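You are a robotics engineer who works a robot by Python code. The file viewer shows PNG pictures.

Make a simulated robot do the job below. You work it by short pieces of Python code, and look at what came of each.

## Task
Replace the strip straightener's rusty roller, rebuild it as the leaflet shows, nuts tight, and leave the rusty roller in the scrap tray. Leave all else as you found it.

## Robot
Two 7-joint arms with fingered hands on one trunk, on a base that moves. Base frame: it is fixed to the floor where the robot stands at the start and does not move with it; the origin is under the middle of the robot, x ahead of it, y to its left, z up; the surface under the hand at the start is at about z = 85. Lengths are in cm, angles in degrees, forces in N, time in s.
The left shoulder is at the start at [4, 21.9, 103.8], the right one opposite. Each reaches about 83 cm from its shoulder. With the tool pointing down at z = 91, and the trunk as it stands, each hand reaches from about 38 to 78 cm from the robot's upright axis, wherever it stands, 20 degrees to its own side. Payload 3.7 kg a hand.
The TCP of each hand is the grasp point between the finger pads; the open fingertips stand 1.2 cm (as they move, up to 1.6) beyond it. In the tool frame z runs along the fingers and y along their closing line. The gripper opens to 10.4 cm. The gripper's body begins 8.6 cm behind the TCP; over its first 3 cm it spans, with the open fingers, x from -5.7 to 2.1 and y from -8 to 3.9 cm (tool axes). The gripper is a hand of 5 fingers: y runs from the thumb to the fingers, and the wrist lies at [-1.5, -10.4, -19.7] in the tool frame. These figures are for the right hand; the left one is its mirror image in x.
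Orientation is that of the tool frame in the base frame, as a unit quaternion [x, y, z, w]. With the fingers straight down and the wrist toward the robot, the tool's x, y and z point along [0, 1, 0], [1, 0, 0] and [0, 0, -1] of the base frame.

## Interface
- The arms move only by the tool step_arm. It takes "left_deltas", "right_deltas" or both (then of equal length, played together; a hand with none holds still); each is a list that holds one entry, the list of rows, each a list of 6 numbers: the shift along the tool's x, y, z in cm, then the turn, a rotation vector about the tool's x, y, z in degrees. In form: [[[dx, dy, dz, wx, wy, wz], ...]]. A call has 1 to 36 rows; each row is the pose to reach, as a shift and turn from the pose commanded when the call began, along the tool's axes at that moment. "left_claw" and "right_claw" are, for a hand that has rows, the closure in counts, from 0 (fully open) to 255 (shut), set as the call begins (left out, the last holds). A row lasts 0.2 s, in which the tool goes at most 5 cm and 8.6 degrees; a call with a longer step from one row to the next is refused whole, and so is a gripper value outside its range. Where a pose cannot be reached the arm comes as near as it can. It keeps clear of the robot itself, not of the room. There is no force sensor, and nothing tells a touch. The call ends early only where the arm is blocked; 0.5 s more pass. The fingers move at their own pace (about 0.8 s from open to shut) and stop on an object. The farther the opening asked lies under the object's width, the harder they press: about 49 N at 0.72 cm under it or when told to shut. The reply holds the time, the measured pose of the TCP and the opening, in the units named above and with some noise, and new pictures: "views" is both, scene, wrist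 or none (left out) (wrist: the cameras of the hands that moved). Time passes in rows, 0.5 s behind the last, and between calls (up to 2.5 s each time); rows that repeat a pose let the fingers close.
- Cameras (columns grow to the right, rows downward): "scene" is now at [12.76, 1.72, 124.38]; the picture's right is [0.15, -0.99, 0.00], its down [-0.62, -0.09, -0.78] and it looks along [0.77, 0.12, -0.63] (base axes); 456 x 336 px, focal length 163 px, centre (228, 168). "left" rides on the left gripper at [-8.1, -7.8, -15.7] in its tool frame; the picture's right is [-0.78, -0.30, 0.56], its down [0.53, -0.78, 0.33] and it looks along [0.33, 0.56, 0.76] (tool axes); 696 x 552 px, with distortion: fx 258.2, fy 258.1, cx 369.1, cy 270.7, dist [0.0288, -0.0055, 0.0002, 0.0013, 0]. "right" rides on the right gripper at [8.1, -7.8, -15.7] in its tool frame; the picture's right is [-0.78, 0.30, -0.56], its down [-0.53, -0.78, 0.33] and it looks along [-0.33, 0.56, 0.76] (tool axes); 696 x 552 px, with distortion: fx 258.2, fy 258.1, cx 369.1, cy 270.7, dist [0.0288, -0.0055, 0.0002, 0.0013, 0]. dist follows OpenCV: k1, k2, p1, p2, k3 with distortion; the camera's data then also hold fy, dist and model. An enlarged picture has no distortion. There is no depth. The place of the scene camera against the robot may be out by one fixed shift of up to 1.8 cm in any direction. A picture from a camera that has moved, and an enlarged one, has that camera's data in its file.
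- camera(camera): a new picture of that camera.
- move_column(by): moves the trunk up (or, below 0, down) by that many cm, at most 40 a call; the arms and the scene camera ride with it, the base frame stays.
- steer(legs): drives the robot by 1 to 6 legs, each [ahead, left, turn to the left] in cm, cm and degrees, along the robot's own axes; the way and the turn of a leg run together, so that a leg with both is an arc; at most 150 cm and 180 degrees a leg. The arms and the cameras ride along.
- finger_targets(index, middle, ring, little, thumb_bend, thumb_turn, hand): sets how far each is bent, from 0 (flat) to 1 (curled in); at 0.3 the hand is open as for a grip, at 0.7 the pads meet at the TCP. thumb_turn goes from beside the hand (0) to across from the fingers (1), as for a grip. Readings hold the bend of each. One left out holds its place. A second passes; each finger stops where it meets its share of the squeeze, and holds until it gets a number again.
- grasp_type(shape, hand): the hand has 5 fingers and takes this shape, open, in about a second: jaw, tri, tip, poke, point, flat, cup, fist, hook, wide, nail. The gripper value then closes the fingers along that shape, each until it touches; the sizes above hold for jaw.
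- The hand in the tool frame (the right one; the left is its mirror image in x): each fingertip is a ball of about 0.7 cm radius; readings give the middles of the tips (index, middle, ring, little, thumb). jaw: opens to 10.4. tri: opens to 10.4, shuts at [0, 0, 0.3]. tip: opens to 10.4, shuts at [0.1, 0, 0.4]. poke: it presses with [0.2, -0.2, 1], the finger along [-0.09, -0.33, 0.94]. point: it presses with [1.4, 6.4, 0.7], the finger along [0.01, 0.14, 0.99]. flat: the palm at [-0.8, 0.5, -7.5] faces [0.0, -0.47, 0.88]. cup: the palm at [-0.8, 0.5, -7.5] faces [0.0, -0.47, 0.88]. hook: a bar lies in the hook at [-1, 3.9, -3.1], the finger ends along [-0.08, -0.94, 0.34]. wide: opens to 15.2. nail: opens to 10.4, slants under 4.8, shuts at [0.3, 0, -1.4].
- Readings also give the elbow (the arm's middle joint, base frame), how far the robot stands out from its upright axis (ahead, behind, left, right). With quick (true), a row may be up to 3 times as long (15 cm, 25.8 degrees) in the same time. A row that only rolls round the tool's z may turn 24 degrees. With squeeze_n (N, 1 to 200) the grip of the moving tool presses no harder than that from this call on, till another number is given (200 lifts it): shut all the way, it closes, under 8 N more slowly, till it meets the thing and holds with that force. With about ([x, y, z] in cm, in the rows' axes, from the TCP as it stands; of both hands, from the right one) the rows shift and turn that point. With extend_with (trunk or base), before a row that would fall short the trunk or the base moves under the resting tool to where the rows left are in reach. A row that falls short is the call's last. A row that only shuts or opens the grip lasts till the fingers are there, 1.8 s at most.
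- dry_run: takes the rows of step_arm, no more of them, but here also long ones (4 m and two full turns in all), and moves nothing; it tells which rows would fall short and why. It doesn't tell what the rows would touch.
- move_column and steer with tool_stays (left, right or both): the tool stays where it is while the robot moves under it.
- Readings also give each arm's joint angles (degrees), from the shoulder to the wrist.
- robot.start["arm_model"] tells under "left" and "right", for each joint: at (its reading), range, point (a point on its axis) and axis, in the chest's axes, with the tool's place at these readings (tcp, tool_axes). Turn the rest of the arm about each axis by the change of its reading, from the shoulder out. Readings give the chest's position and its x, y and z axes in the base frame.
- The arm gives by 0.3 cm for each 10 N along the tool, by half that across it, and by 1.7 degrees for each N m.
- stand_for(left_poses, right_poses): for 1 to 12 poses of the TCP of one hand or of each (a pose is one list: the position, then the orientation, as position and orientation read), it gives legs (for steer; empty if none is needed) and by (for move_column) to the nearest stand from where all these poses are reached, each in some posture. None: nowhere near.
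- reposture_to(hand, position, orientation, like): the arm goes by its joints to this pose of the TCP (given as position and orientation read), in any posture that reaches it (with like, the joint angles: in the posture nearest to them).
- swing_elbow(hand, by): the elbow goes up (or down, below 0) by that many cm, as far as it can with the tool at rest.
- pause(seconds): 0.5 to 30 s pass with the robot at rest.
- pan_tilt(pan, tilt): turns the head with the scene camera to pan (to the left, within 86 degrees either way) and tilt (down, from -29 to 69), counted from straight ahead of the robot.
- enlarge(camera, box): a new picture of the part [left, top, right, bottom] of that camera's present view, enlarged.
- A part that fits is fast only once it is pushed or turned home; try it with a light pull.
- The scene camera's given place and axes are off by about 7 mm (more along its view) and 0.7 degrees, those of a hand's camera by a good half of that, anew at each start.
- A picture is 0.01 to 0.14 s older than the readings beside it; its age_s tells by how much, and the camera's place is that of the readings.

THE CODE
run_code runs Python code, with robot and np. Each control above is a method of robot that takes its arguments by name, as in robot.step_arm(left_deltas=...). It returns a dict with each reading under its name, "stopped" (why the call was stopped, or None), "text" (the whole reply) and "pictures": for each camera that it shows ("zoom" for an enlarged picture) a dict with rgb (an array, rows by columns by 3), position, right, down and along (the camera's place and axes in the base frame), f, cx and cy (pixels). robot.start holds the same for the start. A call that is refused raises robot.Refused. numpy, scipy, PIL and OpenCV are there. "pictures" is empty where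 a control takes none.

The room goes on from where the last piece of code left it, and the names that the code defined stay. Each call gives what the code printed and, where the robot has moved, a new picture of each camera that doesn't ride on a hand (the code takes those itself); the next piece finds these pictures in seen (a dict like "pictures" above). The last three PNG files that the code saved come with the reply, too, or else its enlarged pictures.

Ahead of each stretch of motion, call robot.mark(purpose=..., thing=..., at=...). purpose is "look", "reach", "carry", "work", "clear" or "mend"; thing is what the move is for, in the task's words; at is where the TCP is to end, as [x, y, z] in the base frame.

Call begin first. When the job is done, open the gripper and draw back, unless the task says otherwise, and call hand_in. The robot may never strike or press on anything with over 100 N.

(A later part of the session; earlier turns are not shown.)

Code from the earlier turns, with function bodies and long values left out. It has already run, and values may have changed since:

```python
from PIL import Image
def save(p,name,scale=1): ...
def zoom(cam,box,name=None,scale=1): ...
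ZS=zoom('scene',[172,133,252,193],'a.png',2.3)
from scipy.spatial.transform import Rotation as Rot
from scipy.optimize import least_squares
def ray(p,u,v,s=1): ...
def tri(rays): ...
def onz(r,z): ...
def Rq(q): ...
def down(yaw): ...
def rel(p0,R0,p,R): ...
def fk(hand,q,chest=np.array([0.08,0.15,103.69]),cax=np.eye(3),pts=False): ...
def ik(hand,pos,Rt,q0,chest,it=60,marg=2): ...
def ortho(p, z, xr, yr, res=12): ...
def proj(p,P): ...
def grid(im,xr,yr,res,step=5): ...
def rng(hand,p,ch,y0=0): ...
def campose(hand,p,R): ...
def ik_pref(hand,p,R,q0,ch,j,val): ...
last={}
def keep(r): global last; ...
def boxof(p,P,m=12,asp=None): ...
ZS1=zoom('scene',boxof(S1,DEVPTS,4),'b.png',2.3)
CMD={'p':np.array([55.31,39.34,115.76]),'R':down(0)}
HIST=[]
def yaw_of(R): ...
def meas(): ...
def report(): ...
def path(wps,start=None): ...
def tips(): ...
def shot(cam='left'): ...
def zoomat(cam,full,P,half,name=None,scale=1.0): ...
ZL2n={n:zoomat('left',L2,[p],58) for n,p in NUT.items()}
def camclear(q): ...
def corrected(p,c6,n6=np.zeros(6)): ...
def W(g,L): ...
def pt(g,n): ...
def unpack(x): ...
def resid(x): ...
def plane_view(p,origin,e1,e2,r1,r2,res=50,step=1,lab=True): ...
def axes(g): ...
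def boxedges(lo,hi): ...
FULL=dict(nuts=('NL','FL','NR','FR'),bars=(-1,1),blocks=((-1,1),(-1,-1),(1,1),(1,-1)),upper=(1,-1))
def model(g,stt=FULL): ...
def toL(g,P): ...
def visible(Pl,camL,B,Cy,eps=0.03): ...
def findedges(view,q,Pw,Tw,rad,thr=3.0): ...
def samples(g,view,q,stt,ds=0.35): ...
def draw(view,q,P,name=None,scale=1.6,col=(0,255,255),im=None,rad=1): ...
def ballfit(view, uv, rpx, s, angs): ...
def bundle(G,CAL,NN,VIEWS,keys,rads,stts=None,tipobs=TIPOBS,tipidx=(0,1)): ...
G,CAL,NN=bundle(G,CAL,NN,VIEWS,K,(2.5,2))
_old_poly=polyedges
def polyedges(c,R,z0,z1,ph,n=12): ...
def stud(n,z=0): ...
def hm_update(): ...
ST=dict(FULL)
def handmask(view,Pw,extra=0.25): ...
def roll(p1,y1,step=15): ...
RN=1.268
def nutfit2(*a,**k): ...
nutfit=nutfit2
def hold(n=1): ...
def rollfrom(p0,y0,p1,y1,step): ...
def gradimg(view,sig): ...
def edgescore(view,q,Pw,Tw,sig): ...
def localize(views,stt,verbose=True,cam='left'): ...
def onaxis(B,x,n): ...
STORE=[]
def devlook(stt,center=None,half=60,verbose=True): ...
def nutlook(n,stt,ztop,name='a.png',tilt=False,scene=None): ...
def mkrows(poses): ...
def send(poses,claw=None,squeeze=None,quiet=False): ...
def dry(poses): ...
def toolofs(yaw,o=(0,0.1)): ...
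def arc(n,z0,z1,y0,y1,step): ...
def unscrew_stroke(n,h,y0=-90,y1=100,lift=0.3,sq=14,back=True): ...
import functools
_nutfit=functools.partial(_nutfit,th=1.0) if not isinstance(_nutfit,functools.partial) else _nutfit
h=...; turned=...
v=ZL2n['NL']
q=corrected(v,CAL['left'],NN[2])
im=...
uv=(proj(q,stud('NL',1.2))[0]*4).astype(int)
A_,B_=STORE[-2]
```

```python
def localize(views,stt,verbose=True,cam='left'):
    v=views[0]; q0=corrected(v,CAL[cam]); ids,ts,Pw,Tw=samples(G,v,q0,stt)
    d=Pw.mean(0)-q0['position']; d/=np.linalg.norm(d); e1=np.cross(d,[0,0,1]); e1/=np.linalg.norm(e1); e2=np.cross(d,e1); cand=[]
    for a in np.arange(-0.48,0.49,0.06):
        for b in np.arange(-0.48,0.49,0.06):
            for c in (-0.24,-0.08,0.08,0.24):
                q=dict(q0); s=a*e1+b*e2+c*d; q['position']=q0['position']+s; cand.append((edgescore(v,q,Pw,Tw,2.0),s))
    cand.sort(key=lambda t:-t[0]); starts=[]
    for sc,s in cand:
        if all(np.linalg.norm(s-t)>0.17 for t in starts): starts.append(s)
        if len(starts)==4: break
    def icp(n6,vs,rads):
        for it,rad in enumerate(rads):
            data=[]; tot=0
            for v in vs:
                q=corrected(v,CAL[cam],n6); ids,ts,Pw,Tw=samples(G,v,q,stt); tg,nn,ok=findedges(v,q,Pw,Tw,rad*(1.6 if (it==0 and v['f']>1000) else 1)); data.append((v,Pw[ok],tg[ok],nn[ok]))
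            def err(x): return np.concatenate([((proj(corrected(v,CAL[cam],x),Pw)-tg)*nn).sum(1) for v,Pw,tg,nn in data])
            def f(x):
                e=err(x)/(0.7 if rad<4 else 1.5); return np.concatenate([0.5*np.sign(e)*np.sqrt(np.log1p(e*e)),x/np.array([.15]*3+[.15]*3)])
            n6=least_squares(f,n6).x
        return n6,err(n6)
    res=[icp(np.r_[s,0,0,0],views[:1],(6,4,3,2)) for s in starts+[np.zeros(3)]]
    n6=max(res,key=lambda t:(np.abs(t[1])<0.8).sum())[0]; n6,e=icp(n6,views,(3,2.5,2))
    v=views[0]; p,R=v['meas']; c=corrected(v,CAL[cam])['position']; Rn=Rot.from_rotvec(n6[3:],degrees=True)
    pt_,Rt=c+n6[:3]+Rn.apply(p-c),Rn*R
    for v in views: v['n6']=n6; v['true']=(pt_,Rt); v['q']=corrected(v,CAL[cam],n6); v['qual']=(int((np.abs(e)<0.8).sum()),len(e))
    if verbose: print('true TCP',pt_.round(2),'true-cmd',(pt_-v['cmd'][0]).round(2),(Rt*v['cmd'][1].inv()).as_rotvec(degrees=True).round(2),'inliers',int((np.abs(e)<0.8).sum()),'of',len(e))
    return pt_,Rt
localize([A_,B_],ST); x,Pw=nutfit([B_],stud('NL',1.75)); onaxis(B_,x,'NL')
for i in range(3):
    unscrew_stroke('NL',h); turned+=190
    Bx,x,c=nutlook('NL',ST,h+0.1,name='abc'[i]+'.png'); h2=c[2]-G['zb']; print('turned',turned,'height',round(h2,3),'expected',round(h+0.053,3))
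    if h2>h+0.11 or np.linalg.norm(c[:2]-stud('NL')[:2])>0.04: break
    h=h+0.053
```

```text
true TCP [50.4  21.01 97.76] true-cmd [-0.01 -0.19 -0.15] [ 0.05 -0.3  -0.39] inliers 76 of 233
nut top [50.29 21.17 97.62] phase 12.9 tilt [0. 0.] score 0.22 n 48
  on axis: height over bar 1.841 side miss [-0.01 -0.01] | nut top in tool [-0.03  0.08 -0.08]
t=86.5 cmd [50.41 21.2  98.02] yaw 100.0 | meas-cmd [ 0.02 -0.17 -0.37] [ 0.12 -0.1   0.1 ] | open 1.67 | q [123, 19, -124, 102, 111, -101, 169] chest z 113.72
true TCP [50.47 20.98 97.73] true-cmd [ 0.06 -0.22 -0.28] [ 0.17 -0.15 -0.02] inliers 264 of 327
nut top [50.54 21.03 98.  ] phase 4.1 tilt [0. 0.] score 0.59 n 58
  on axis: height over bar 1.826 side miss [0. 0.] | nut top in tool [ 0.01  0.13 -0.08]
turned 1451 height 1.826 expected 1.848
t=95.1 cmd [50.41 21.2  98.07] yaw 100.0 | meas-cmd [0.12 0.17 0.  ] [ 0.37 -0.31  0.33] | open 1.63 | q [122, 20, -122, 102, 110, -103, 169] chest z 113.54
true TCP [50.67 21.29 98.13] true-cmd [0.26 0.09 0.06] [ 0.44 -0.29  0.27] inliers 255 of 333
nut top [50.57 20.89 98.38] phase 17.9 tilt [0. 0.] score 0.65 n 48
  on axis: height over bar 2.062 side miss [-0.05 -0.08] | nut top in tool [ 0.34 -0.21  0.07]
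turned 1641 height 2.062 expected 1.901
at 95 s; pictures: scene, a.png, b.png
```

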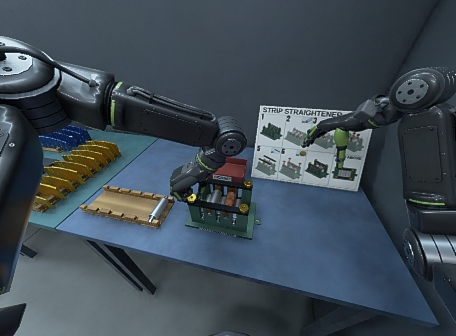

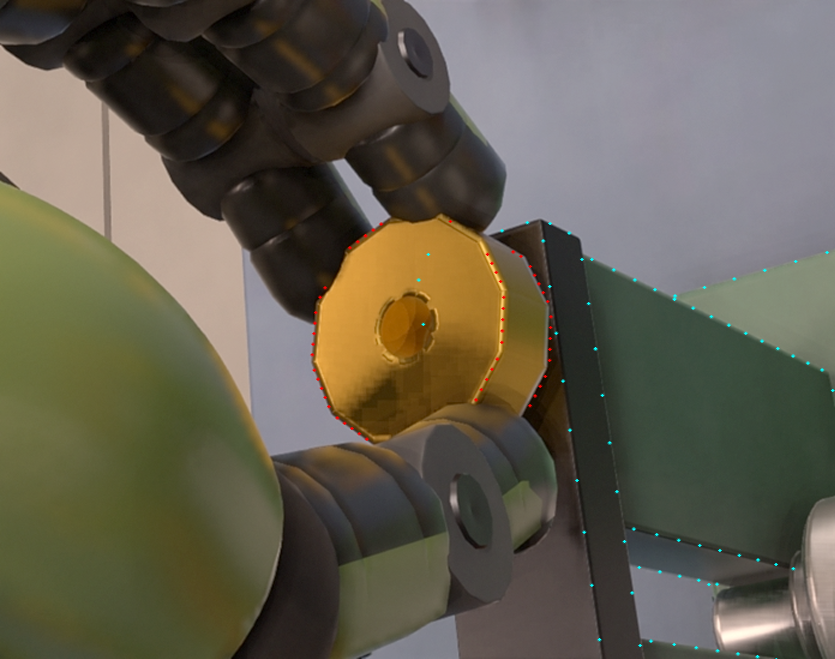

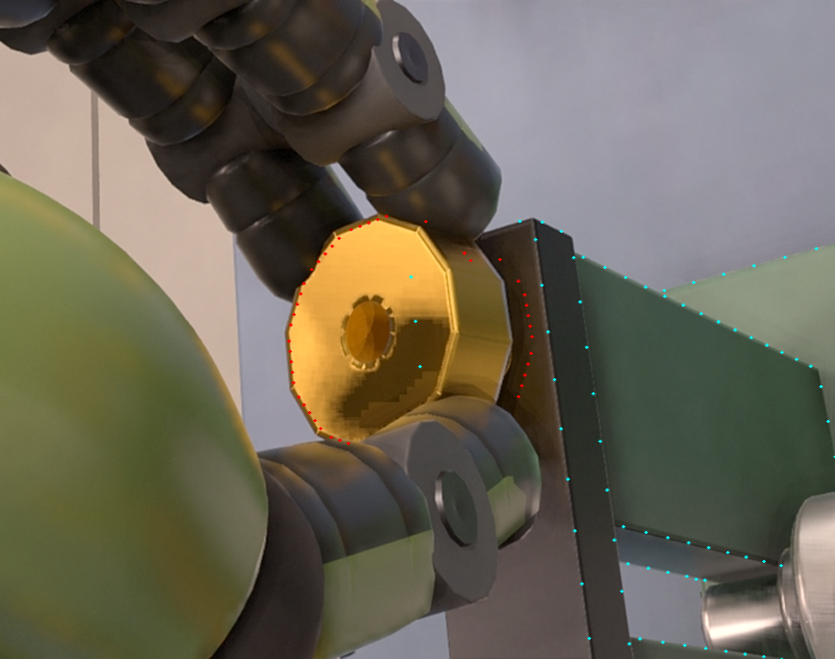

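```python
def nutpose(views,c0,R0,span=0.45,tilts=(-16,-8,0,8,16),verbose=True,key='q'):
    """global search for a nut held in the hand or lying free; c0 = centre of the ring, R0 = tool/level frame (z up)"""
    def geo(x,th=1.0):
        E=np.array(_old_poly([0,0],RN,-th/2,th/2,x[3])); ts=np.array([.14,.32,.5,.68,.86])
        Pl=(E[:,0,None]+(E[:,1]-E[:,0])[:,None]*ts[None,:,None]).reshape(-1,3); T=np.repeat(E[:,1]-E[:,0],5,0); T/=np.linalg.norm(T,axis=1,keepdims=True)
        Rr=R0*Rot.from_rotvec([x[4],x[5],0],degrees=True); return Pl,x[:3]+Rr.apply(Pl),Rr.apply(T),Rr
    def vis(v,x):
        q=v[key]; Pl,Pw,Tw,Rr=geo(x); cl=Rr.inv().apply(q['position']-x[:3]); rn=Pl[:,:2]/np.linalg.norm(Pl[:,:2],axis=1,keepdims=True)
        face=((cl[:2]-Pl[:,:2])*rn).sum(1)/np.linalg.norm(cl); top=Pl[:,2]>0; m=(top&((face<0.0)|(face>0.25)))|(~top&(face>0.08))
        if 'tips' in v:
            p,R=v.get('true',v['meas']); o=q['position']; D=Pw-o; L=np.linalg.norm(D,axis=1); D=D/L[:,None]
            for i,r_,ex in ((0,.72,[0,.3,-.9]),(1,.72,[0,.3,-.9]),(4,.85,[0,-.9,-1.6])):
                for s_ in (0,.5,1):
                    c=p+R.apply(v['tips'][i]+s_*np.array(ex))-o; t=D@c; dd=np.linalg.norm(c-t[:,None]*D,axis=1); m&=~((dd<r_)&(t-np.sqrt(np.maximum(r_**2-dd**2,0))<L+0.03))
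        return Pw,Tw,m
    v=views[0]; q=v[key]; d=c0-q['position']; d/=np.linalg.norm(d); e1=np.cross(d,[0,0,1]); e1/=np.linalg.norm(e1); e2=np.cross(d,e1); cand=[]
    for tx in tilts:
        for ty in tilts:
            x=np.r_[c0,0,tx,ty]; Pw,Tw,m=vis(v,x); Pw,Tw=Pw[m],Tw[m]; best=None
            for a in np.arange(-span,span+.01,0.06):
                for b in np.arange(-span,span+.01,0.06):
                    s=a*e1+b*e2; sc=edgescore(v,q,Pw+s,Tw,3.0)
                    if best is None or sc>best[0]: best=(sc,np.r_[c0+s,0,tx,ty])
            cand.append(best)
    cand.sort(key=lambda t:-t[0]); out=[]
    for sc,x0 in cand[:4]:
        for ph in (0,10,20):
            x=x0.copy(); x[3]=ph
            for rad in (7,4,2.5):
                data=[]
                for v in views:
                    Pw,Tw,m=vis(v,x); tg,nn,ok=findedges(v,v[key],Pw,Tw,rad*min(1,v['f']/1300) if rad>3 else rad,2.0); data.append((v[key],m&ok,tg,nn))
                def err(x):
                    Pw=geo(x)[1]; return np.concatenate([((proj(q,Pw)-tg)*nn).sum(1)[m] for q,m,tg,nn in data])
                def f(x):
                    e=err(x)/(0.7 if rad<3 else 2); return np.r_[np.sign(e)*np.sqrt(np.log1p(e*e)),x[4:]/15,(x[:3]-c0)/0.3]
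                x=least_squares(f,x,max_nfev=15).x
            e=err(x); out.append((np.exp(-0.5*(e/0.7)**2).sum(),x,len(e)))
    sc,x,n=max(out,key=lambda t:t[0]); Pw,Tw,m=vis(views[0],x); ax=geo(x)[3].apply([0,0,1])
    if verbose: print('nut centre',x[:3].round(2),'axis',ax.round(3),'tilt',round(np.degrees(np.arccos(ax[2])),1),'score',round(sc,1),'of',n)
    return x[:3],ax,Pw[m],x
pt_,Rt=Bx['true']; c,ax,Pw,x=nutpose([Bx],pt_+Rt.apply([0,0,0.4]),Rot.identity()); print('in tool',Rt.inv().apply(c-pt_),Rt.inv().apply(ax),tips()[[0,1,4]].tolist()); draw(Bx,Bx['q'],Pw,'a.png',1.3)
ZSx=zoomat('scene',shot('scene'),[CMD['p']],38,'b.png',2.0);
```

```text
nut centre [50.11 21.2  97.35] axis [-0.116 -0.025  0.993] tilt 6.8 score 37.9 of 51
in tool [0.568 0.013 0.779] [ 0.112  0.003 -0.994] [[-0.89, 1.16, 0.37], [0.89, 1.47, 0.43], [0.06, -1.88, 0.28]]
at 95 s; pictures: a.png, b.png
```

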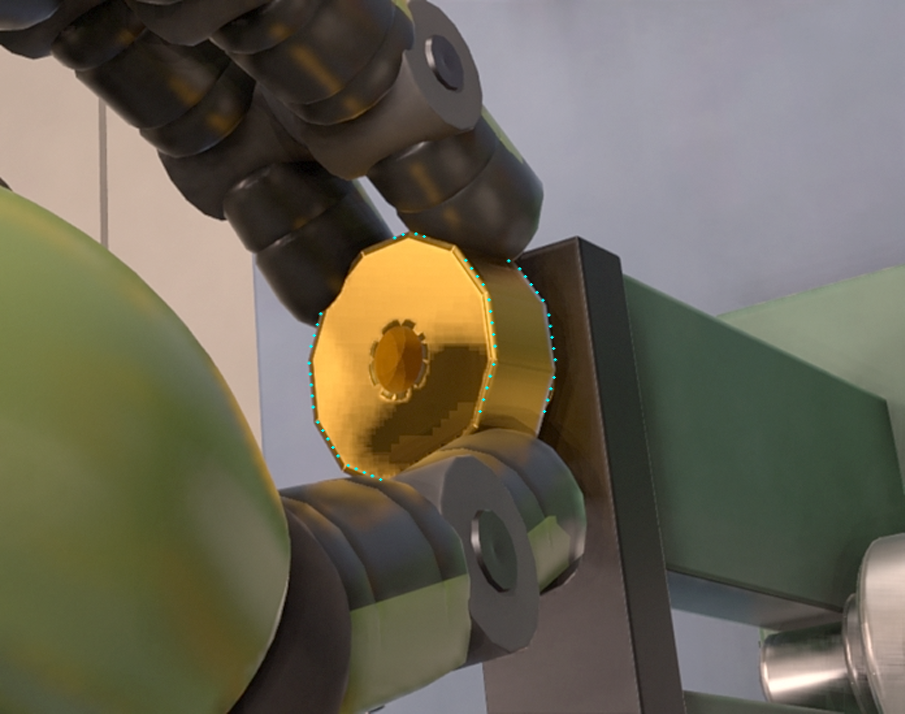

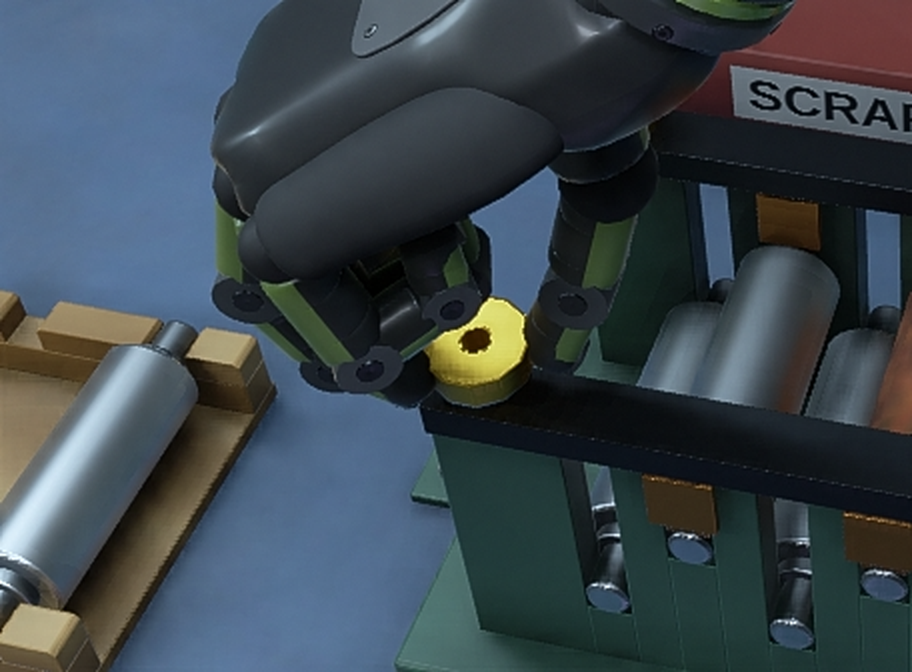

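```python
Sf=shot('scene'); SA=zoomat('scene',Sf,[W(G,[0,0,-3])[0]],50); 
localize([SA,ZSx],ST,cam='scene',verbose=False); print(SA['qual'],SA['n6'])
X,er=tri([ray(ZSx['q'],475,340,2.0),ray(Bx['q'],399,359,1.3)]); print('top centre',X,er,'rel stud',X-stud('NL'),'in tool',Rt.inv().apply(X-pt_))
im=draw(ZSx,ZSx['q'],samples(G,ZSx,ZSx['q'],ST)[2],None,2.0); draw(ZSx,ZSx['q'],Pw,'a.png',2.0,im=im,col=(255,0,0));
```

```text
(758, 889) [-0.02  -0.041  0.008  0.006 -0.009  0.035]
top centre [50.186 21.064 98.054] [0.01, 0.01] rel stud [-0.241 -0.035  2.063] in tool [ 0.516 -0.133  0.07 ]
at 95 s; pictures: a.png
```

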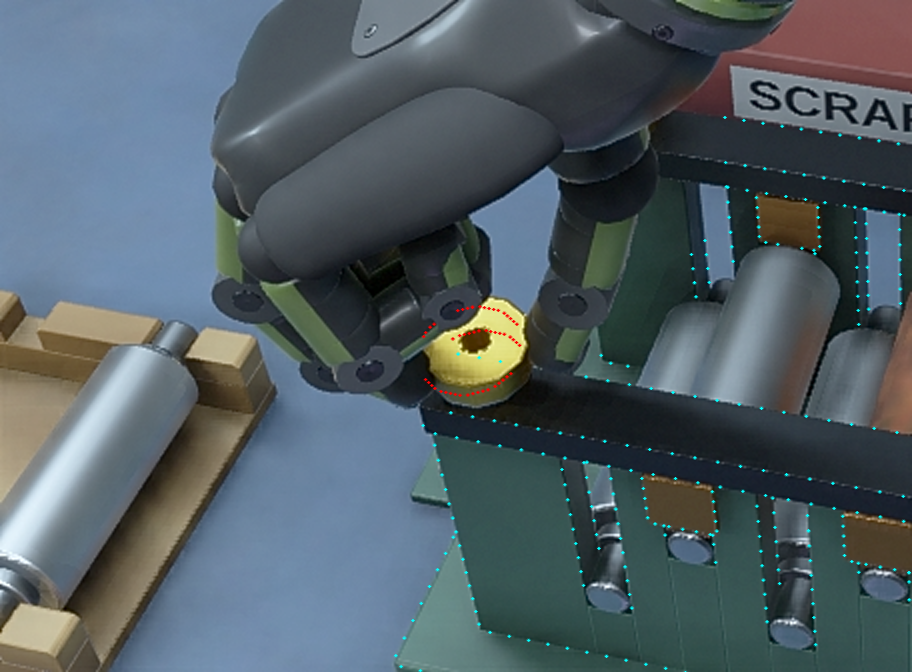

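```python
robot.mark(purpose='carry',thing='near left nut',at=[66,30,86.8])
send(path([(CMD['p']+[0,0,0.6],CMD['R'],0.3),(CMD['p']+[0,0,2.6],CMD['R'],1.0)])); print(tips()[[0,1,4]].tolist())
A,Bx=devlook(ST,CMD['p']-[0,0,1.2],70); pt_,Rt=Bx['true']
c,ax,Pw,x=nutpose([Bx],pt_+Rt.apply([0.35,-0.1,0.55]),Rot.identity(),tilts=(-20,-10,0,10,20)); print('in tool',Rt.inv().apply(c-pt_),Rt.inv().apply(ax)); draw(Bx,Bx['q'],Pw,'a.png',1.4)
ZSx=zoomat('scene',shot('scene'),[CMD['p']-[0,0,2]],38,'b.png',2.0);
```

```text
t=97.1 cmd [ 50.41  21.2  100.67] yaw 100.0 | meas-cmd [-0.01 -0.04 -0.15] [-0.11 -0.01 -0.02] | open 1.66 | q [127, 19, -124, 101, 114, -102, 166] chest z 113.49
[[-0.75, 1.16, 0.4], [0.89, 1.47, 0.43], [-0.02, -1.93, 0.19]]
true TCP [ 50.52  20.87 100.54] true-cmd [ 0.11 -0.33 -0.13] [-0.19 -0.03  0.03] inliers 313 of 397
nut centre [ 50.01  21.   100.12] axis [-0.052  0.088  0.995] tilt 5.9 score 33.5 of 49
in tool [0.481 0.215 0.42 ] [ 0.036  0.092 -0.995]
at 97 s; pictures: scene, a.png, b.png
```

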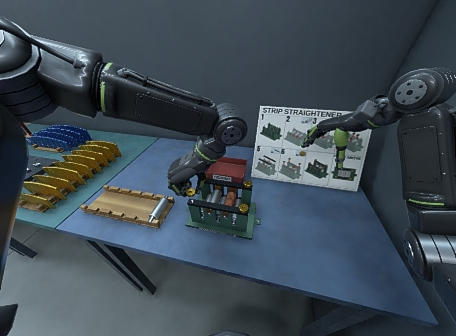

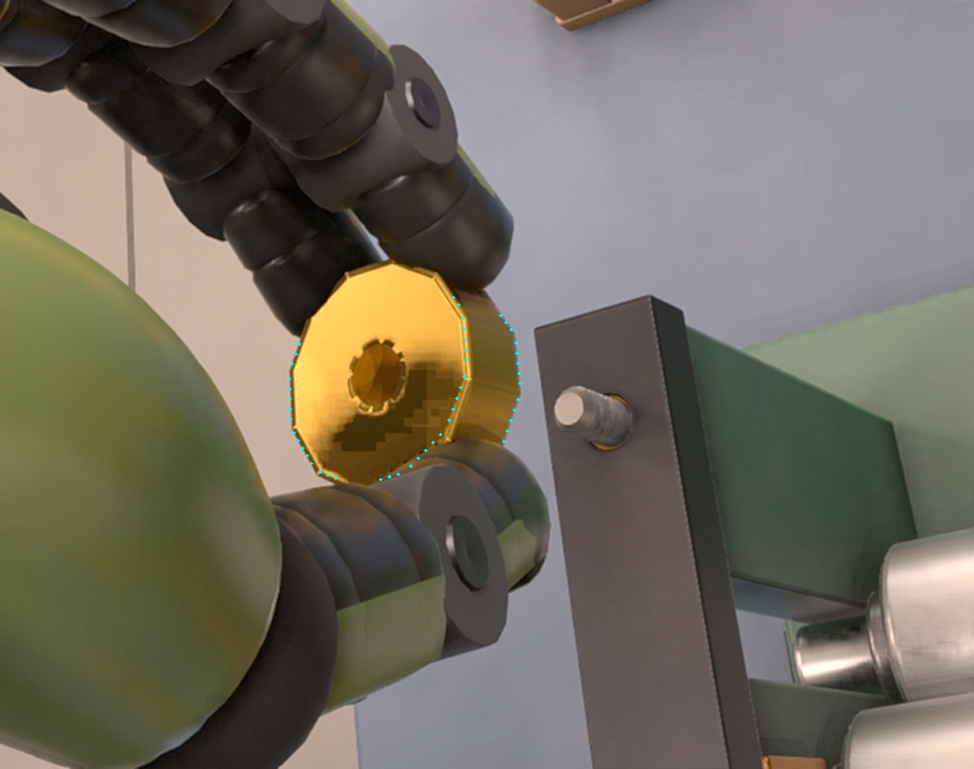

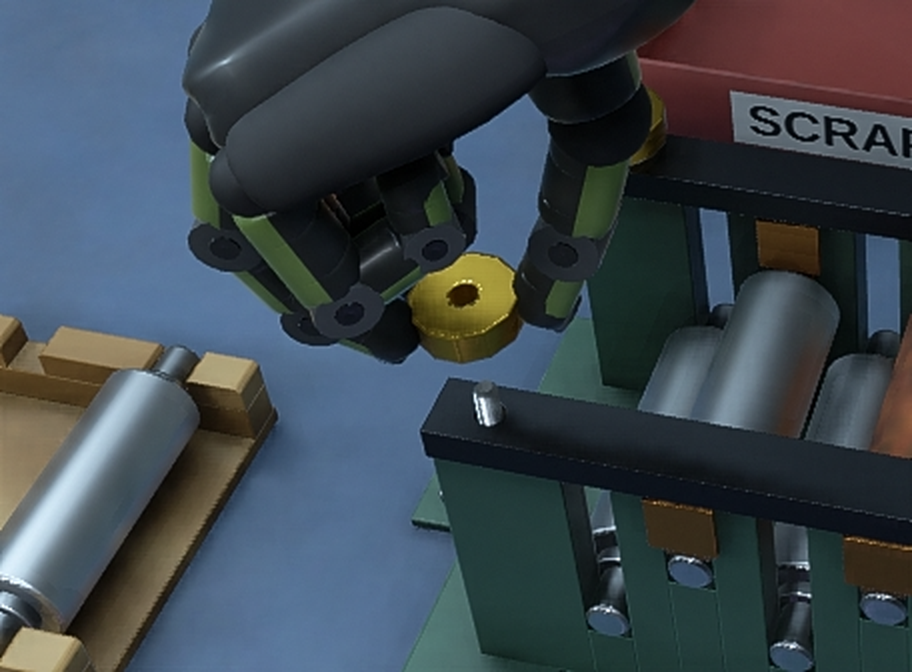

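```python
U,V,Z=axes(G)
a=plane_view(corrected(ZS,CAL['scene'],NN[3]),W(G,[-G['bu'],0,-G['zb']])[0],-V,Z,(-12,-4),(84,87.5),120,0.5)
b=plane_view(corrected(ZS1,CAL['scene'],NN[4]),W(G,[-G['bu'],0,-G['zb']])[0],-V,Z,(4,12),(84,87.5),120,0.5)
Image.fromarray(np.vstack([a,b])).save('a.png')
d=stud('NL')-Bx['q']['position']; d[2]=0; d/=np.linalg.norm(d); e1=np.cross(d,[0,0,1])
a=plane_view(Bx['q'],stud('NL'),e1,Z,(-1,1),(-0.8,1.6),300,0.2)
b=plane_view(Bx['q'],stud('NL'),-V,U,(-1,1),(-1.2,1.2),300,0.2)
Image.fromarray(np.hstack([a,b])).save('b.png')
print('stud top',tri([ray(ZSx and corrected(ZSx,CAL['scene'],SA['n6']),484,386,2.0),ray(Bx['q'],570,409,1.4)])[0]-stud('NL'))
```

```text
Traceback (most recent call last):
  File "code53", line 9, in <module>
    Image.fromarray(np.hstack([a,b])).save('b.png')
                    ~~~~~~~~~^^^^^^^
ValueError: all the input array dimensions except for the concatenation axis must match exactly, but along dimension 0, the array at index 0 has size 721 and the array at index 1 has size 720
at 97 s; pictures: a.png
```

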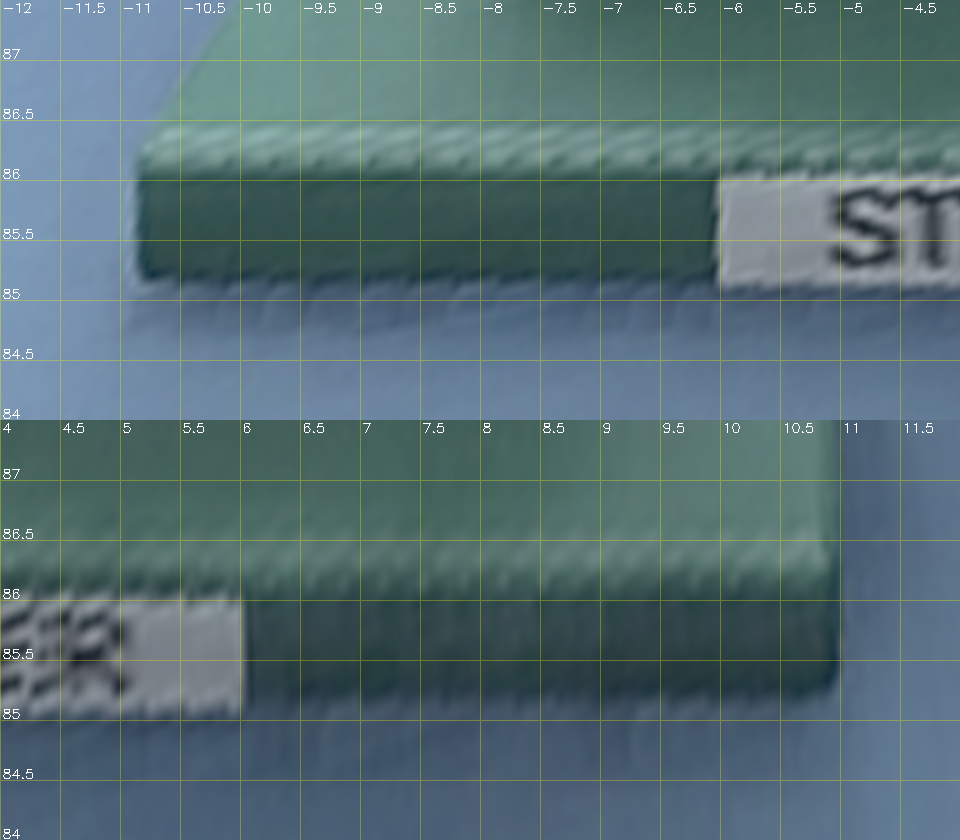

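```python
ZT=85.1
def chaikin(P,rad):
    P=[np.array(p,float) for p in P]; out=[P[0]]
    for i in range(1,len(P)-1):
        a,b,c=P[i-1],P[i],P[i+1]; r=rad[i-1] if hasattr(rad,'__len__') else rad
        ra=min(r,np.linalg.norm(b-a)*(0.5 if i>1 else 0.95)); rc=min(r,np.linalg.norm(c-b)*(0.5 if i<len(P)-2 else 0.95))
        s=b+(a-b)/np.linalg.norm(a-b)*ra; e=b+(c-b)/np.linalg.norm(c-b)*rc
        out+=[(1-t)**2*s+2*t*(1-t)*b+t*t*e for t in np.linspace(0,1,9)]
    return np.array(out+[P[-1]])
def curve(pts,R1=None,vmax=3.2,v0=0.8,v1=0.5,acc=0.6,rad=4,turn=(0.0,0.9),wmax=8.0):
    R0=CMD['R']; R1=R0 if R1 is None else R1
    P=chaikin([CMD['p']]+list(pts),rad); S=np.r_[0,np.cumsum(np.linalg.norm(np.diff(P,axis=0),axis=1))]; L=S[-1]
    rv=(R0.inv()*R1).as_rotvec(); ang=np.degrees(np.linalg.norm(rv))
    s=np.linspace(0,L,400); f=np.clip((s/L-turn[0])/(turn[1]-turn[0]),0,1)
    v=np.minimum(vmax,np.minimum(np.sqrt(v0**2+2*acc*s),np.sqrt(v1**2+2*acc*(L-s))))
    dt=np.maximum(np.diff(s)/(0.5*(v[1:]+v[:-1])),np.diff(f)*ang/wmax); T=np.r_[0,np.cumsum(dt)]; n=max(1,int(np.ceil(T[-1]-1e-6)))
    out=[]
    for k in range(1,n+1):
        sk=np.interp(k*T[-1]/n,T,s); out.append((np.array([np.interp(sk,S,P[:,j]) for j in range(3)]),R0*Rot.from_rotvec(rv*np.interp(sk,s,f))))
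    return out
print('stud top',tri([ray(corrected(ZSx,CAL['scene'],SA['n6']),484,386,2.0),ray(Bx['q'],570,409,1.4)])[0]-stud('NL'))
PARK={'NL':np.array([66.5,32.0]),'NR':np.array([66.5,36.5]),'FL':np.array([66.5,41.0]),'FR':np.array([66.5,45.5])}
pp=PARK['NL']
rows=curve([[54,27,101.5],[pp[0],pp[1],96],[pp[0],pp[1],86.85]],down(0),turn=(0,0.8)); print(len(rows),dry(rows))
robot.mark(purpose='carry',thing='near left nut',at=[66.5,32,86.85])
send(rows); print(tips()[[0,1,4]].tolist())
Lf=shot(); Bn=zoomat('left',Lf,[CMD['p']],70,'a.png',1.3); ZSx=zoomat('scene',shot('scene'),[CMD['p']],38,'b.png',2.0);
```

```text
stud top [ 0.012 -0.007  0.995]
17 every row is in reach
t=101.5 cmd [66.5  32.   86.85] yaw 0.0 | meas-cmd [-0.06 -0.12  0.11] [0.08 0.08 0.16] | open 1.53 | q [103, 50, -121, 93, 63, -44, 60] chest z 113.52
[[-0.93, 1.14, 0.39], [1.0, 1.51, 0.4], [0.17, -1.77, 0.36]]
at 102 s; pictures: scene, a.png, b.png
```

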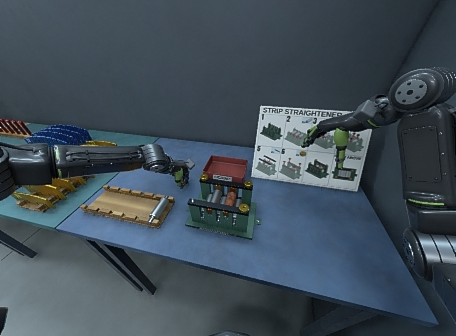

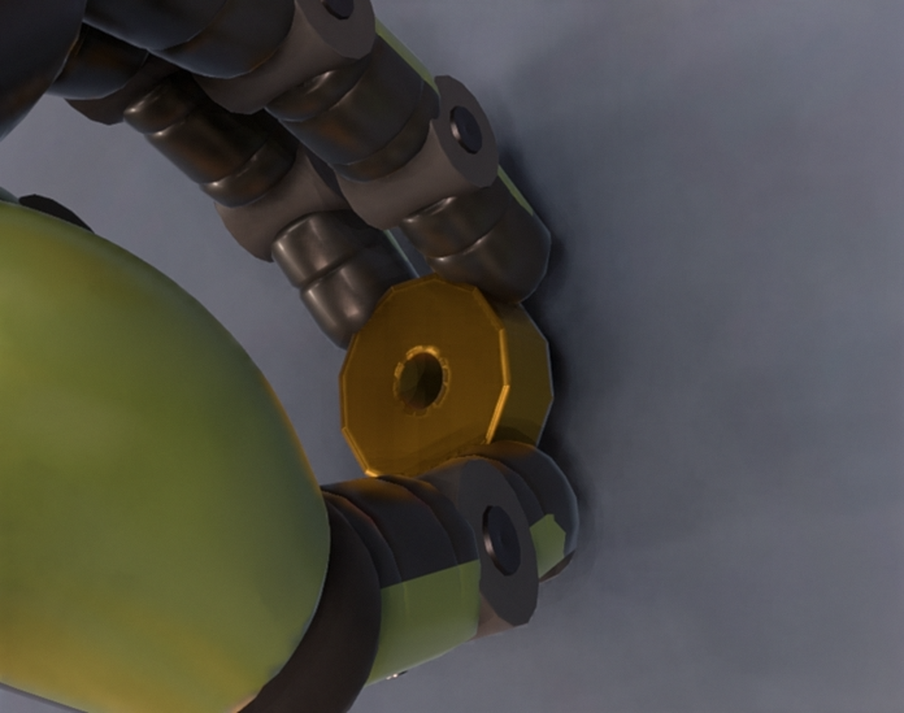

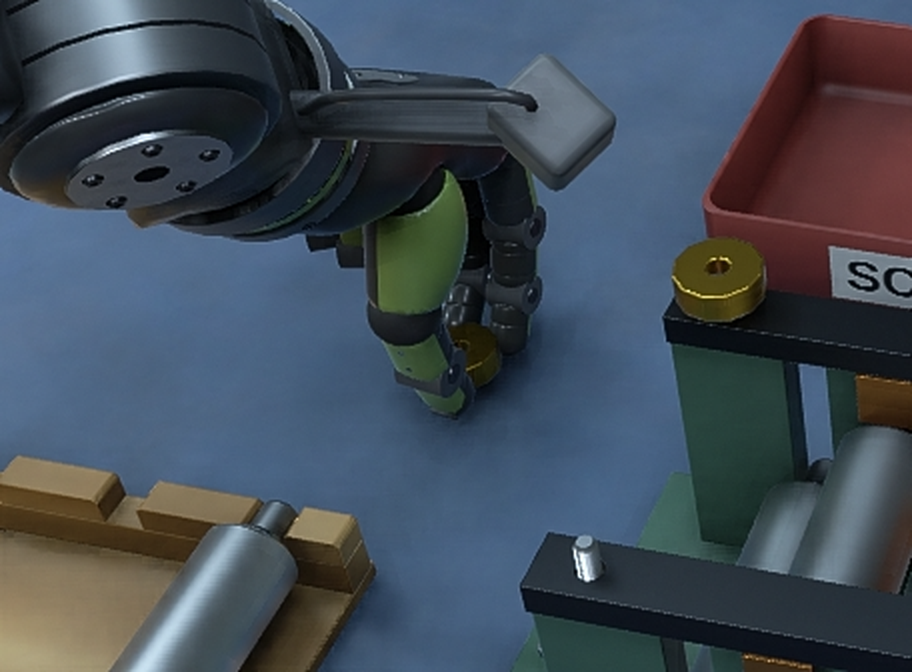

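```python
robot.mark(purpose='carry',thing='near left nut',at=[66.5,32,86.45])
send(path([((66.5,32,86.45),down(0),0.25)]))
robot.mark(purpose='clear',thing='near left nut',at=[66.5,32,90])
send(hold(1)+path([((66.5,32,87.3),down(0),0.9),((66.5,32,90),down(0),1.5)]),claw=150)
def tablelook(center,half=70,stt=None,name=None,scale=1.3):
    Lf=shot(); A=zoomat('left',Lf,[W(G,[0,4,-3])[0]],190); B=zoomat('left',Lf,[center],half,name,scale)
    for v in (A,B): v['q']=corrected(v,CAL['left']); v['true']=v['meas']
    return A,B
A,Bn=tablelook([66.5,32,86.2],name='a.png'); save(A,'c.png',1.2)
Sf=shot('scene'); SA=zoomat('scene',Sf,[W(G,[0,0,-3])[0]],50); ZSx=zoomat('scene',Sf,[[66.5,32,86]],25,'b.png',2.0); localize([SA],ST,cam='scene',verbose=False); ZSx['q']=corrected(ZSx,CAL['scene'],SA['n6']); print(SA['qual'])
c,ax,Pw,x=nutpose([Bn],np.array([66.4,32.2,85.9]),Rot.identity(),tilts=(0,),span=0.9)
c,ax,Pw,x=nutpose([Bn,ZSx],c,Rot.identity(),tilts=(0,))
```

```text
t=102.1 cmd [66.5  32.   86.45] yaw 0.0 | meas-cmd [-0.1  -0.12 -0.07] [0.16 0.16 0.16] | open 1.53 | q [102, 50, -121, 93, 63, -43, 60] chest z 113.51
t=104.2 cmd [66.5 32.  90. ] yaw 0.0 | meas-cmd [-0.08 -0.07 -0.06] [0.08 0.08 0.16] | open 4.23 | q [106, 51, -119, 94, 67, -47, 56] chest z 113.51
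(643, 737)
nut centre [66.22 32.16 86.03] axis [0.012 0.047 0.999] tilt 2.8 score 61.9 of 75
nut centre [66.24 32.18 85.96] axis [-0.039  0.007  0.999] tilt 2.3 score 89.2 of 143
at 104 s; pictures: scene, a.png, c.png, b.png
```

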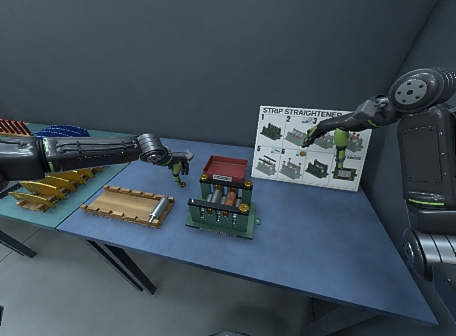

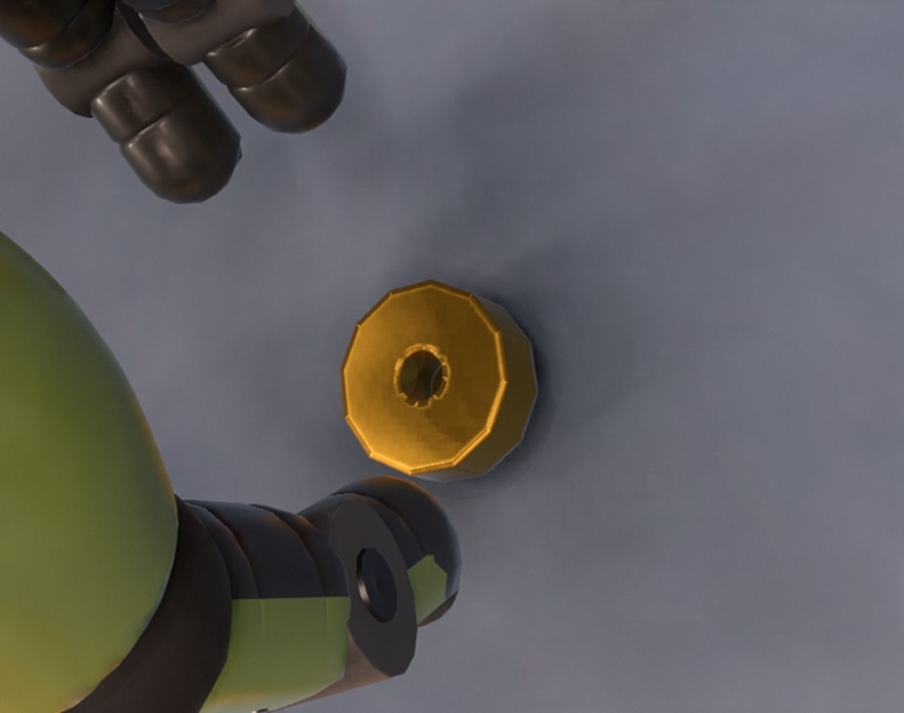

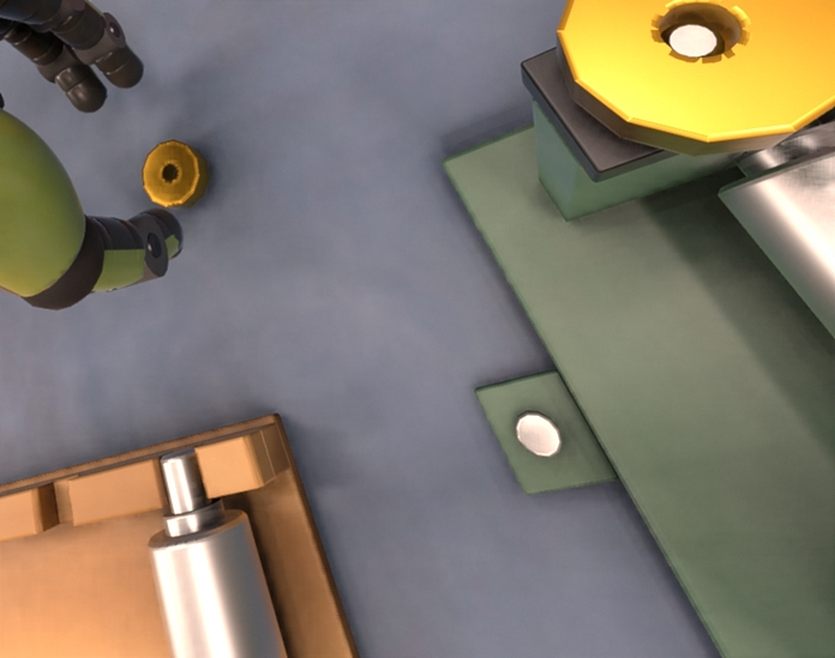

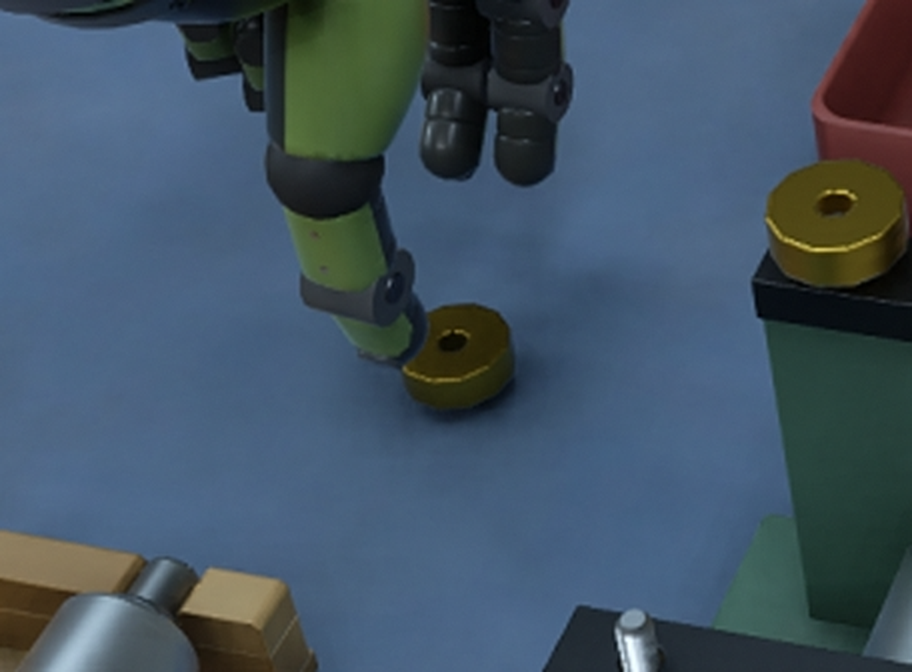

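```python
PLACED={'NL':c.copy()}
ST=dict(FULL); ST['nuts']=('FL','FR')
def gp(n,yaw,h): return np.r_[stud(n)[:2],G['zb']+h]+toolofs(yaw)
tgt=gp('NR',-85,1.38)
rows=curve([[65,29,101.5],[tgt[0]+1,tgt[1]+2,102],[tgt[0],tgt[1],100],tgt],down(-85),turn=(0.15,0.88),rad=[5,2,1]); print(len(rows),dry(rows))
robot.mark(purpose='reach',thing='near right nut',at=[float(v) for v in tgt])
send(rows,claw=145)
Bx,x,c=nutlook('NR',ST,1.39,scene='b.png')
```

```text
18 every row is in reach
t=108.7 cmd [49.39  6.04 97.37] yaw -85.0 | meas-cmd [-0.19  0.05 -0.14] [-0.01  0.23  0.04] | open 4.32 | q [104, 37, -101, 109, 112, -49, -20] chest z 113.52
true TCP [49.31  6.11 97.27] true-cmd [-0.08  0.08 -0.1 ] [-0.03  0.21  0.2 ] inliers 309 of 398
nut top [49.37  6.15 97.47] phase 29.5 tilt [0. 0.] score 0.63 n 80
  on axis: height over bar 1.448 side miss [0. 0.] | nut top in tool [ 0.07 -0.02 -0.17]
at 109 s; pictures: scene, a.png, b.png
```

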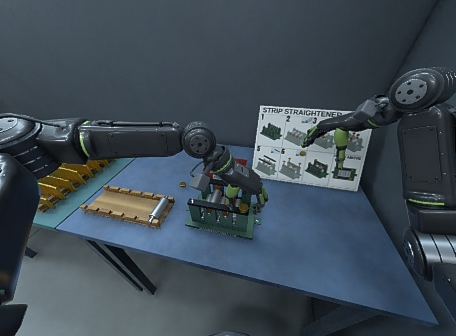

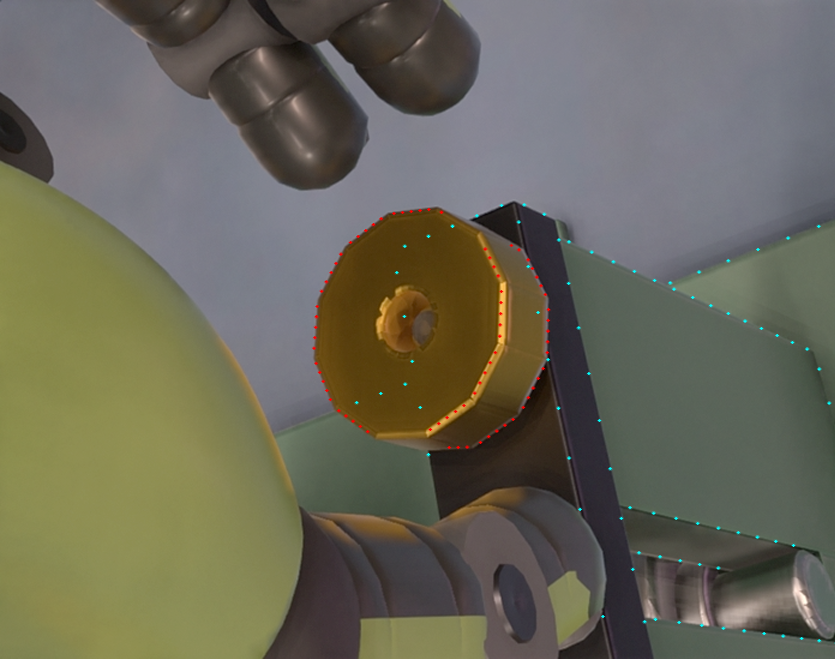

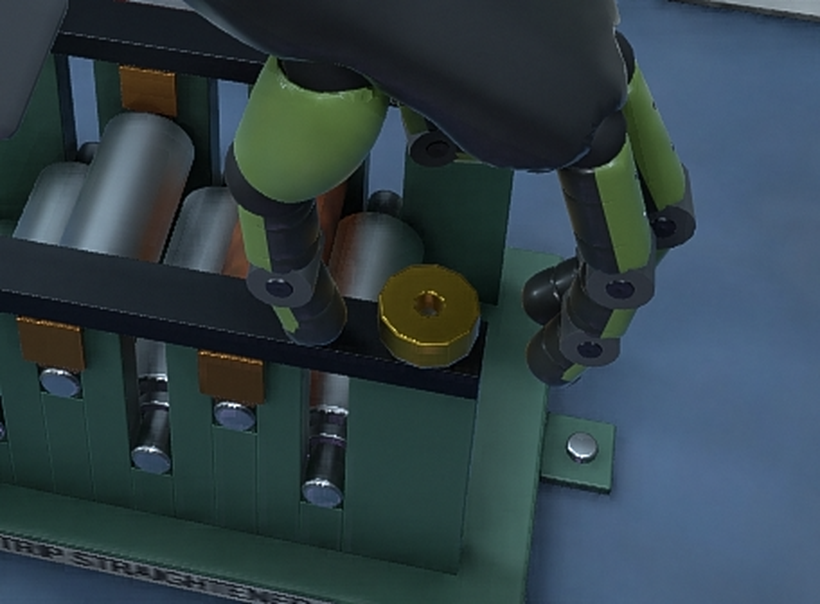

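```python
robot.mark(purpose='work',thing='near right nut',at=[float(v) for v in gp('NR',-15,1.42)])
send(hold(1),claw=255,squeeze=22,quiet=True)
send(arc('NR',CMD['p'][2],G['zb']+1.42,-85,-15,15))
Bx,x,c=nutlook('NR',ST,1.42,name='a.png')
send(hold(1)+path([(CMD['p']+[0,0,2.4],CMD['R'],1.2)]),claw=150)
r=keep(robot.grasp_type(shape='point',hand='left')); print(tips(),last['left_bend'])
Lf=shot(); save(Lf,'b.png',1.3); zoomat('scene',shot('scene'),[CMD['p']+[2,0,1]],45,'c.png',2.0);
```

```text
t=112.6 cmd [49.48  6.11 97.41] yaw -15.0 | meas-cmd [-0.12 -0.15 -0.12] [-0.32  0.04 -0.11] | open 1.57 | q [118, 26, -111, 125, 66, -66, 92] chest z 113.7
true TCP [49.33  5.84 97.33] true-cmd [-0.15 -0.27 -0.08] [-0.26  0.05 -0.45] inliers 237 of 307
nut top [49.35  6.07 97.54] phase 6.7 tilt [-0.  0.] score 0.6 n 60
  on axis: height over bar 1.463 side miss [ 0.02 -0.03] | nut top in tool [ 0.27 -0.   -0.12]
t=114.4 cmd [49.48  6.11 99.81] yaw -15.0 | meas-cmd [-0.06 -0.05  0.1 ] [-0.16  0.02  0.14] | open 4.27 | q [121, 26, -109, 124, 72, -66, 90] chest z 113.63
[[-1.2   6.08  0.17]
 [ 0.94 -0.81 -5.17]
 [ 2.52 -1.01 -5.72]
 [ 3.71 -1.07 -6.26]
 [-2.82  3.74 -2.43]] [0.27, 0.96, 0.96, 0.96, 0.0, 0.31]
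at 116 s; pictures: scene, a.png, b.png, c.png
```

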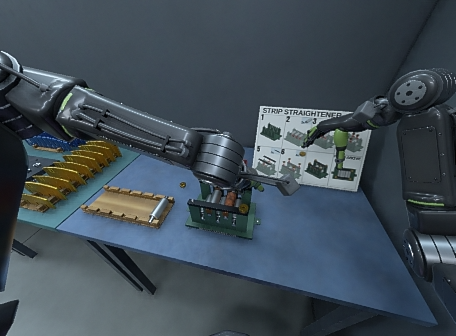

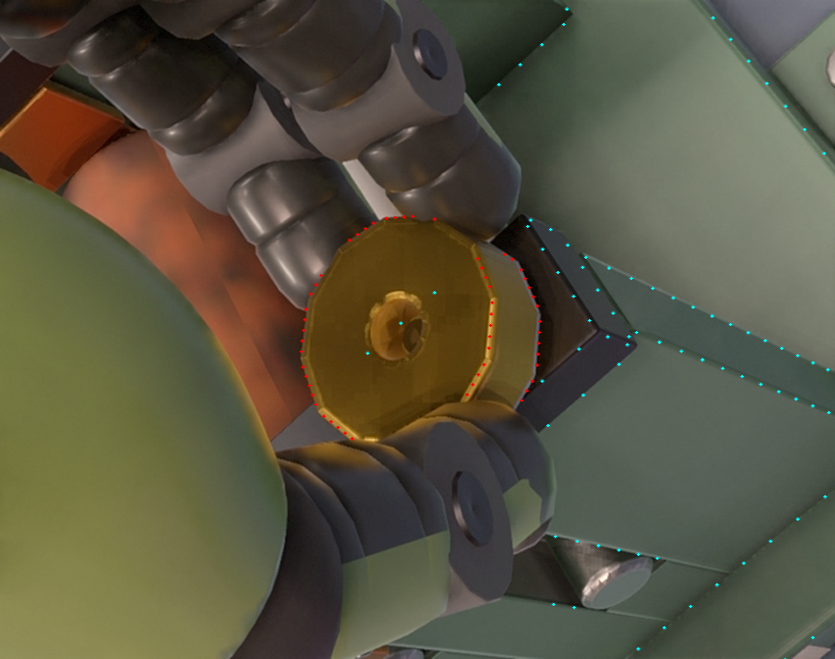

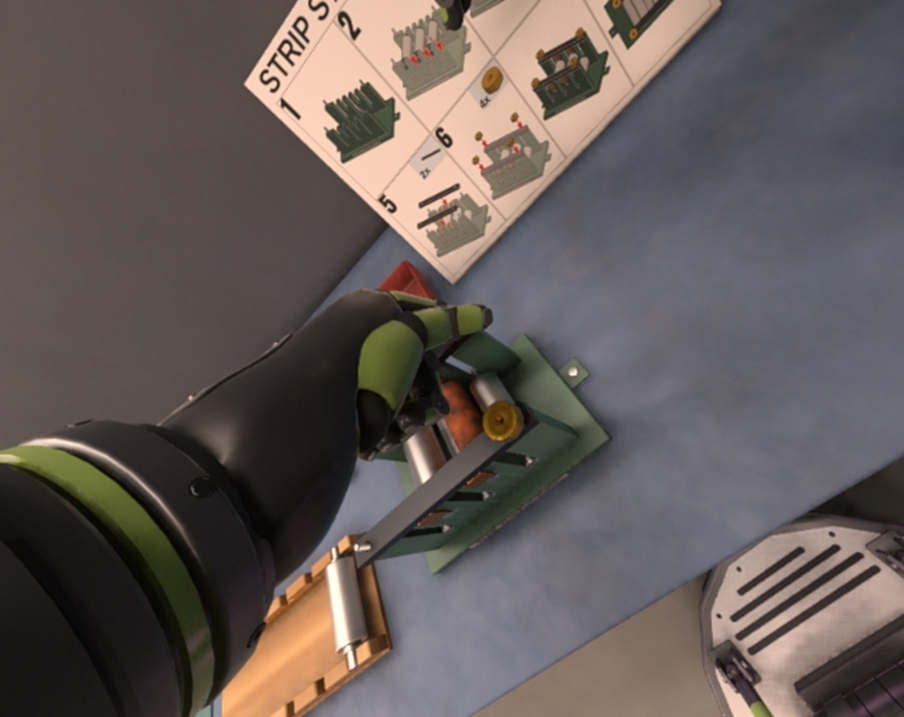

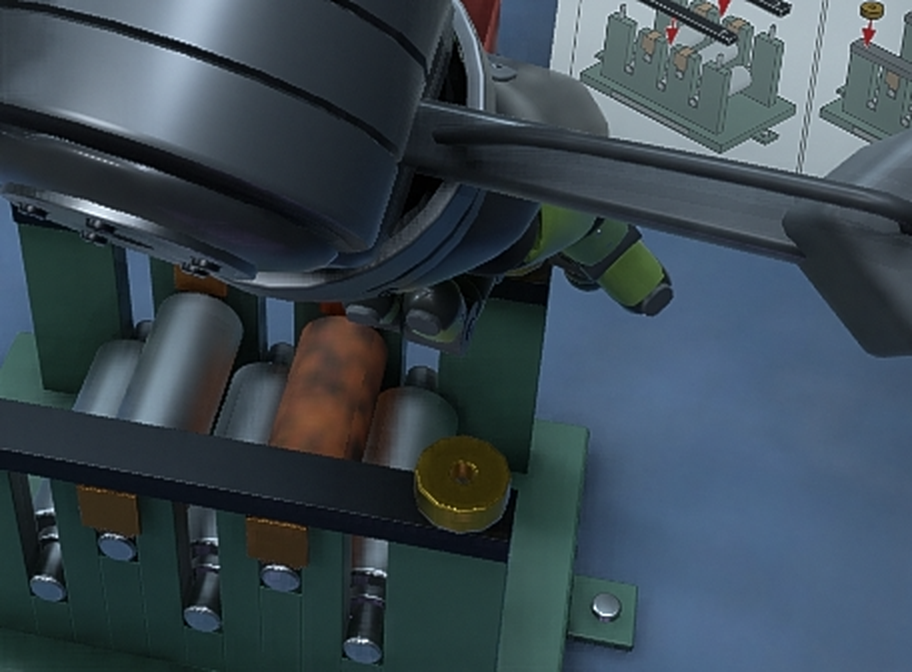

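```python
TIPI=np.array([-1.25,6.12,0.14])
def fingerpose(n,phi,r,h,yaw,off=(0,0)):
    R=down(yaw); f=stud(n,h)+np.array([r*np.cos(np.radians(phi))+off[0],r*np.sin(np.radians(phi))+off[1],0]); return (f-R.apply(TIPI),R)
p1,R1_=fingerpose('NR',-40,3.0,1.15,-15)
rows=curve([p1+[0.5,-0.2,1.6],p1],R1_,vmax=1.6,rad=1.2); print(len(rows),dry(rows))
send(rows); print(tips()[[0,4]].tolist(),last['left_bend'])
def pointmask(v):
    T=v['tips']; v['caps']=[(T[4],np.array([-2.5,-1,-6.5]),1.2),(np.array([-2.5,-1,-6.5]),np.array([-1,-4,-9]),2.0),(T[0],np.array([-1,4.5,-5]),1.0)]
Lf=shot(); A=zoomat('left',Lf,[W(G,[-2,-3,-2])[0]],150); pointmask(A); pt_,Rt=localize([A],ST); draw(A,A['q'],samples(G,A,A['q'],ST)[2],'a.png',1.4)
print('finger rel stud',pt_+Rt.apply(tips()[0])-stud('NR'),'planned',p1+R1_.apply(TIPI)-stud('NR'))
zoomat('scene',shot('scene'),[stud('NR',2)],38,'b.png',2.0); zoomat('right',shot('right'),[stud('NR',2)],70,'c.png',1.2);
```

```text
4 every row is in reach
t=117.3 cmd [46.09  7.   97.28] yaw -15.0 | meas-cmd [-0.11 -0.14 -0.11] [-0.32  0.04  0.05] | open 0.0 | q [120, 26, -111, 132, 66, -68, 98] chest z 113.66
[[-1.28, 5.95, 0.27], [-1.81, 3.12, -2.66]] [0.29, 1.0, 1.0, 1.0, 0.99, 0.87]
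true TCP [45.78  6.87 97.11] true-cmd [-0.31 -0.13 -0.17] [-0.37  0.12  0.15] inliers 115 of 155
finger rel stud [ 1.824 -2.035  0.853] planned [ 2.298 -1.928  1.15 ]
at 117 s; pictures: scene, a.png, b.png, c.png
```

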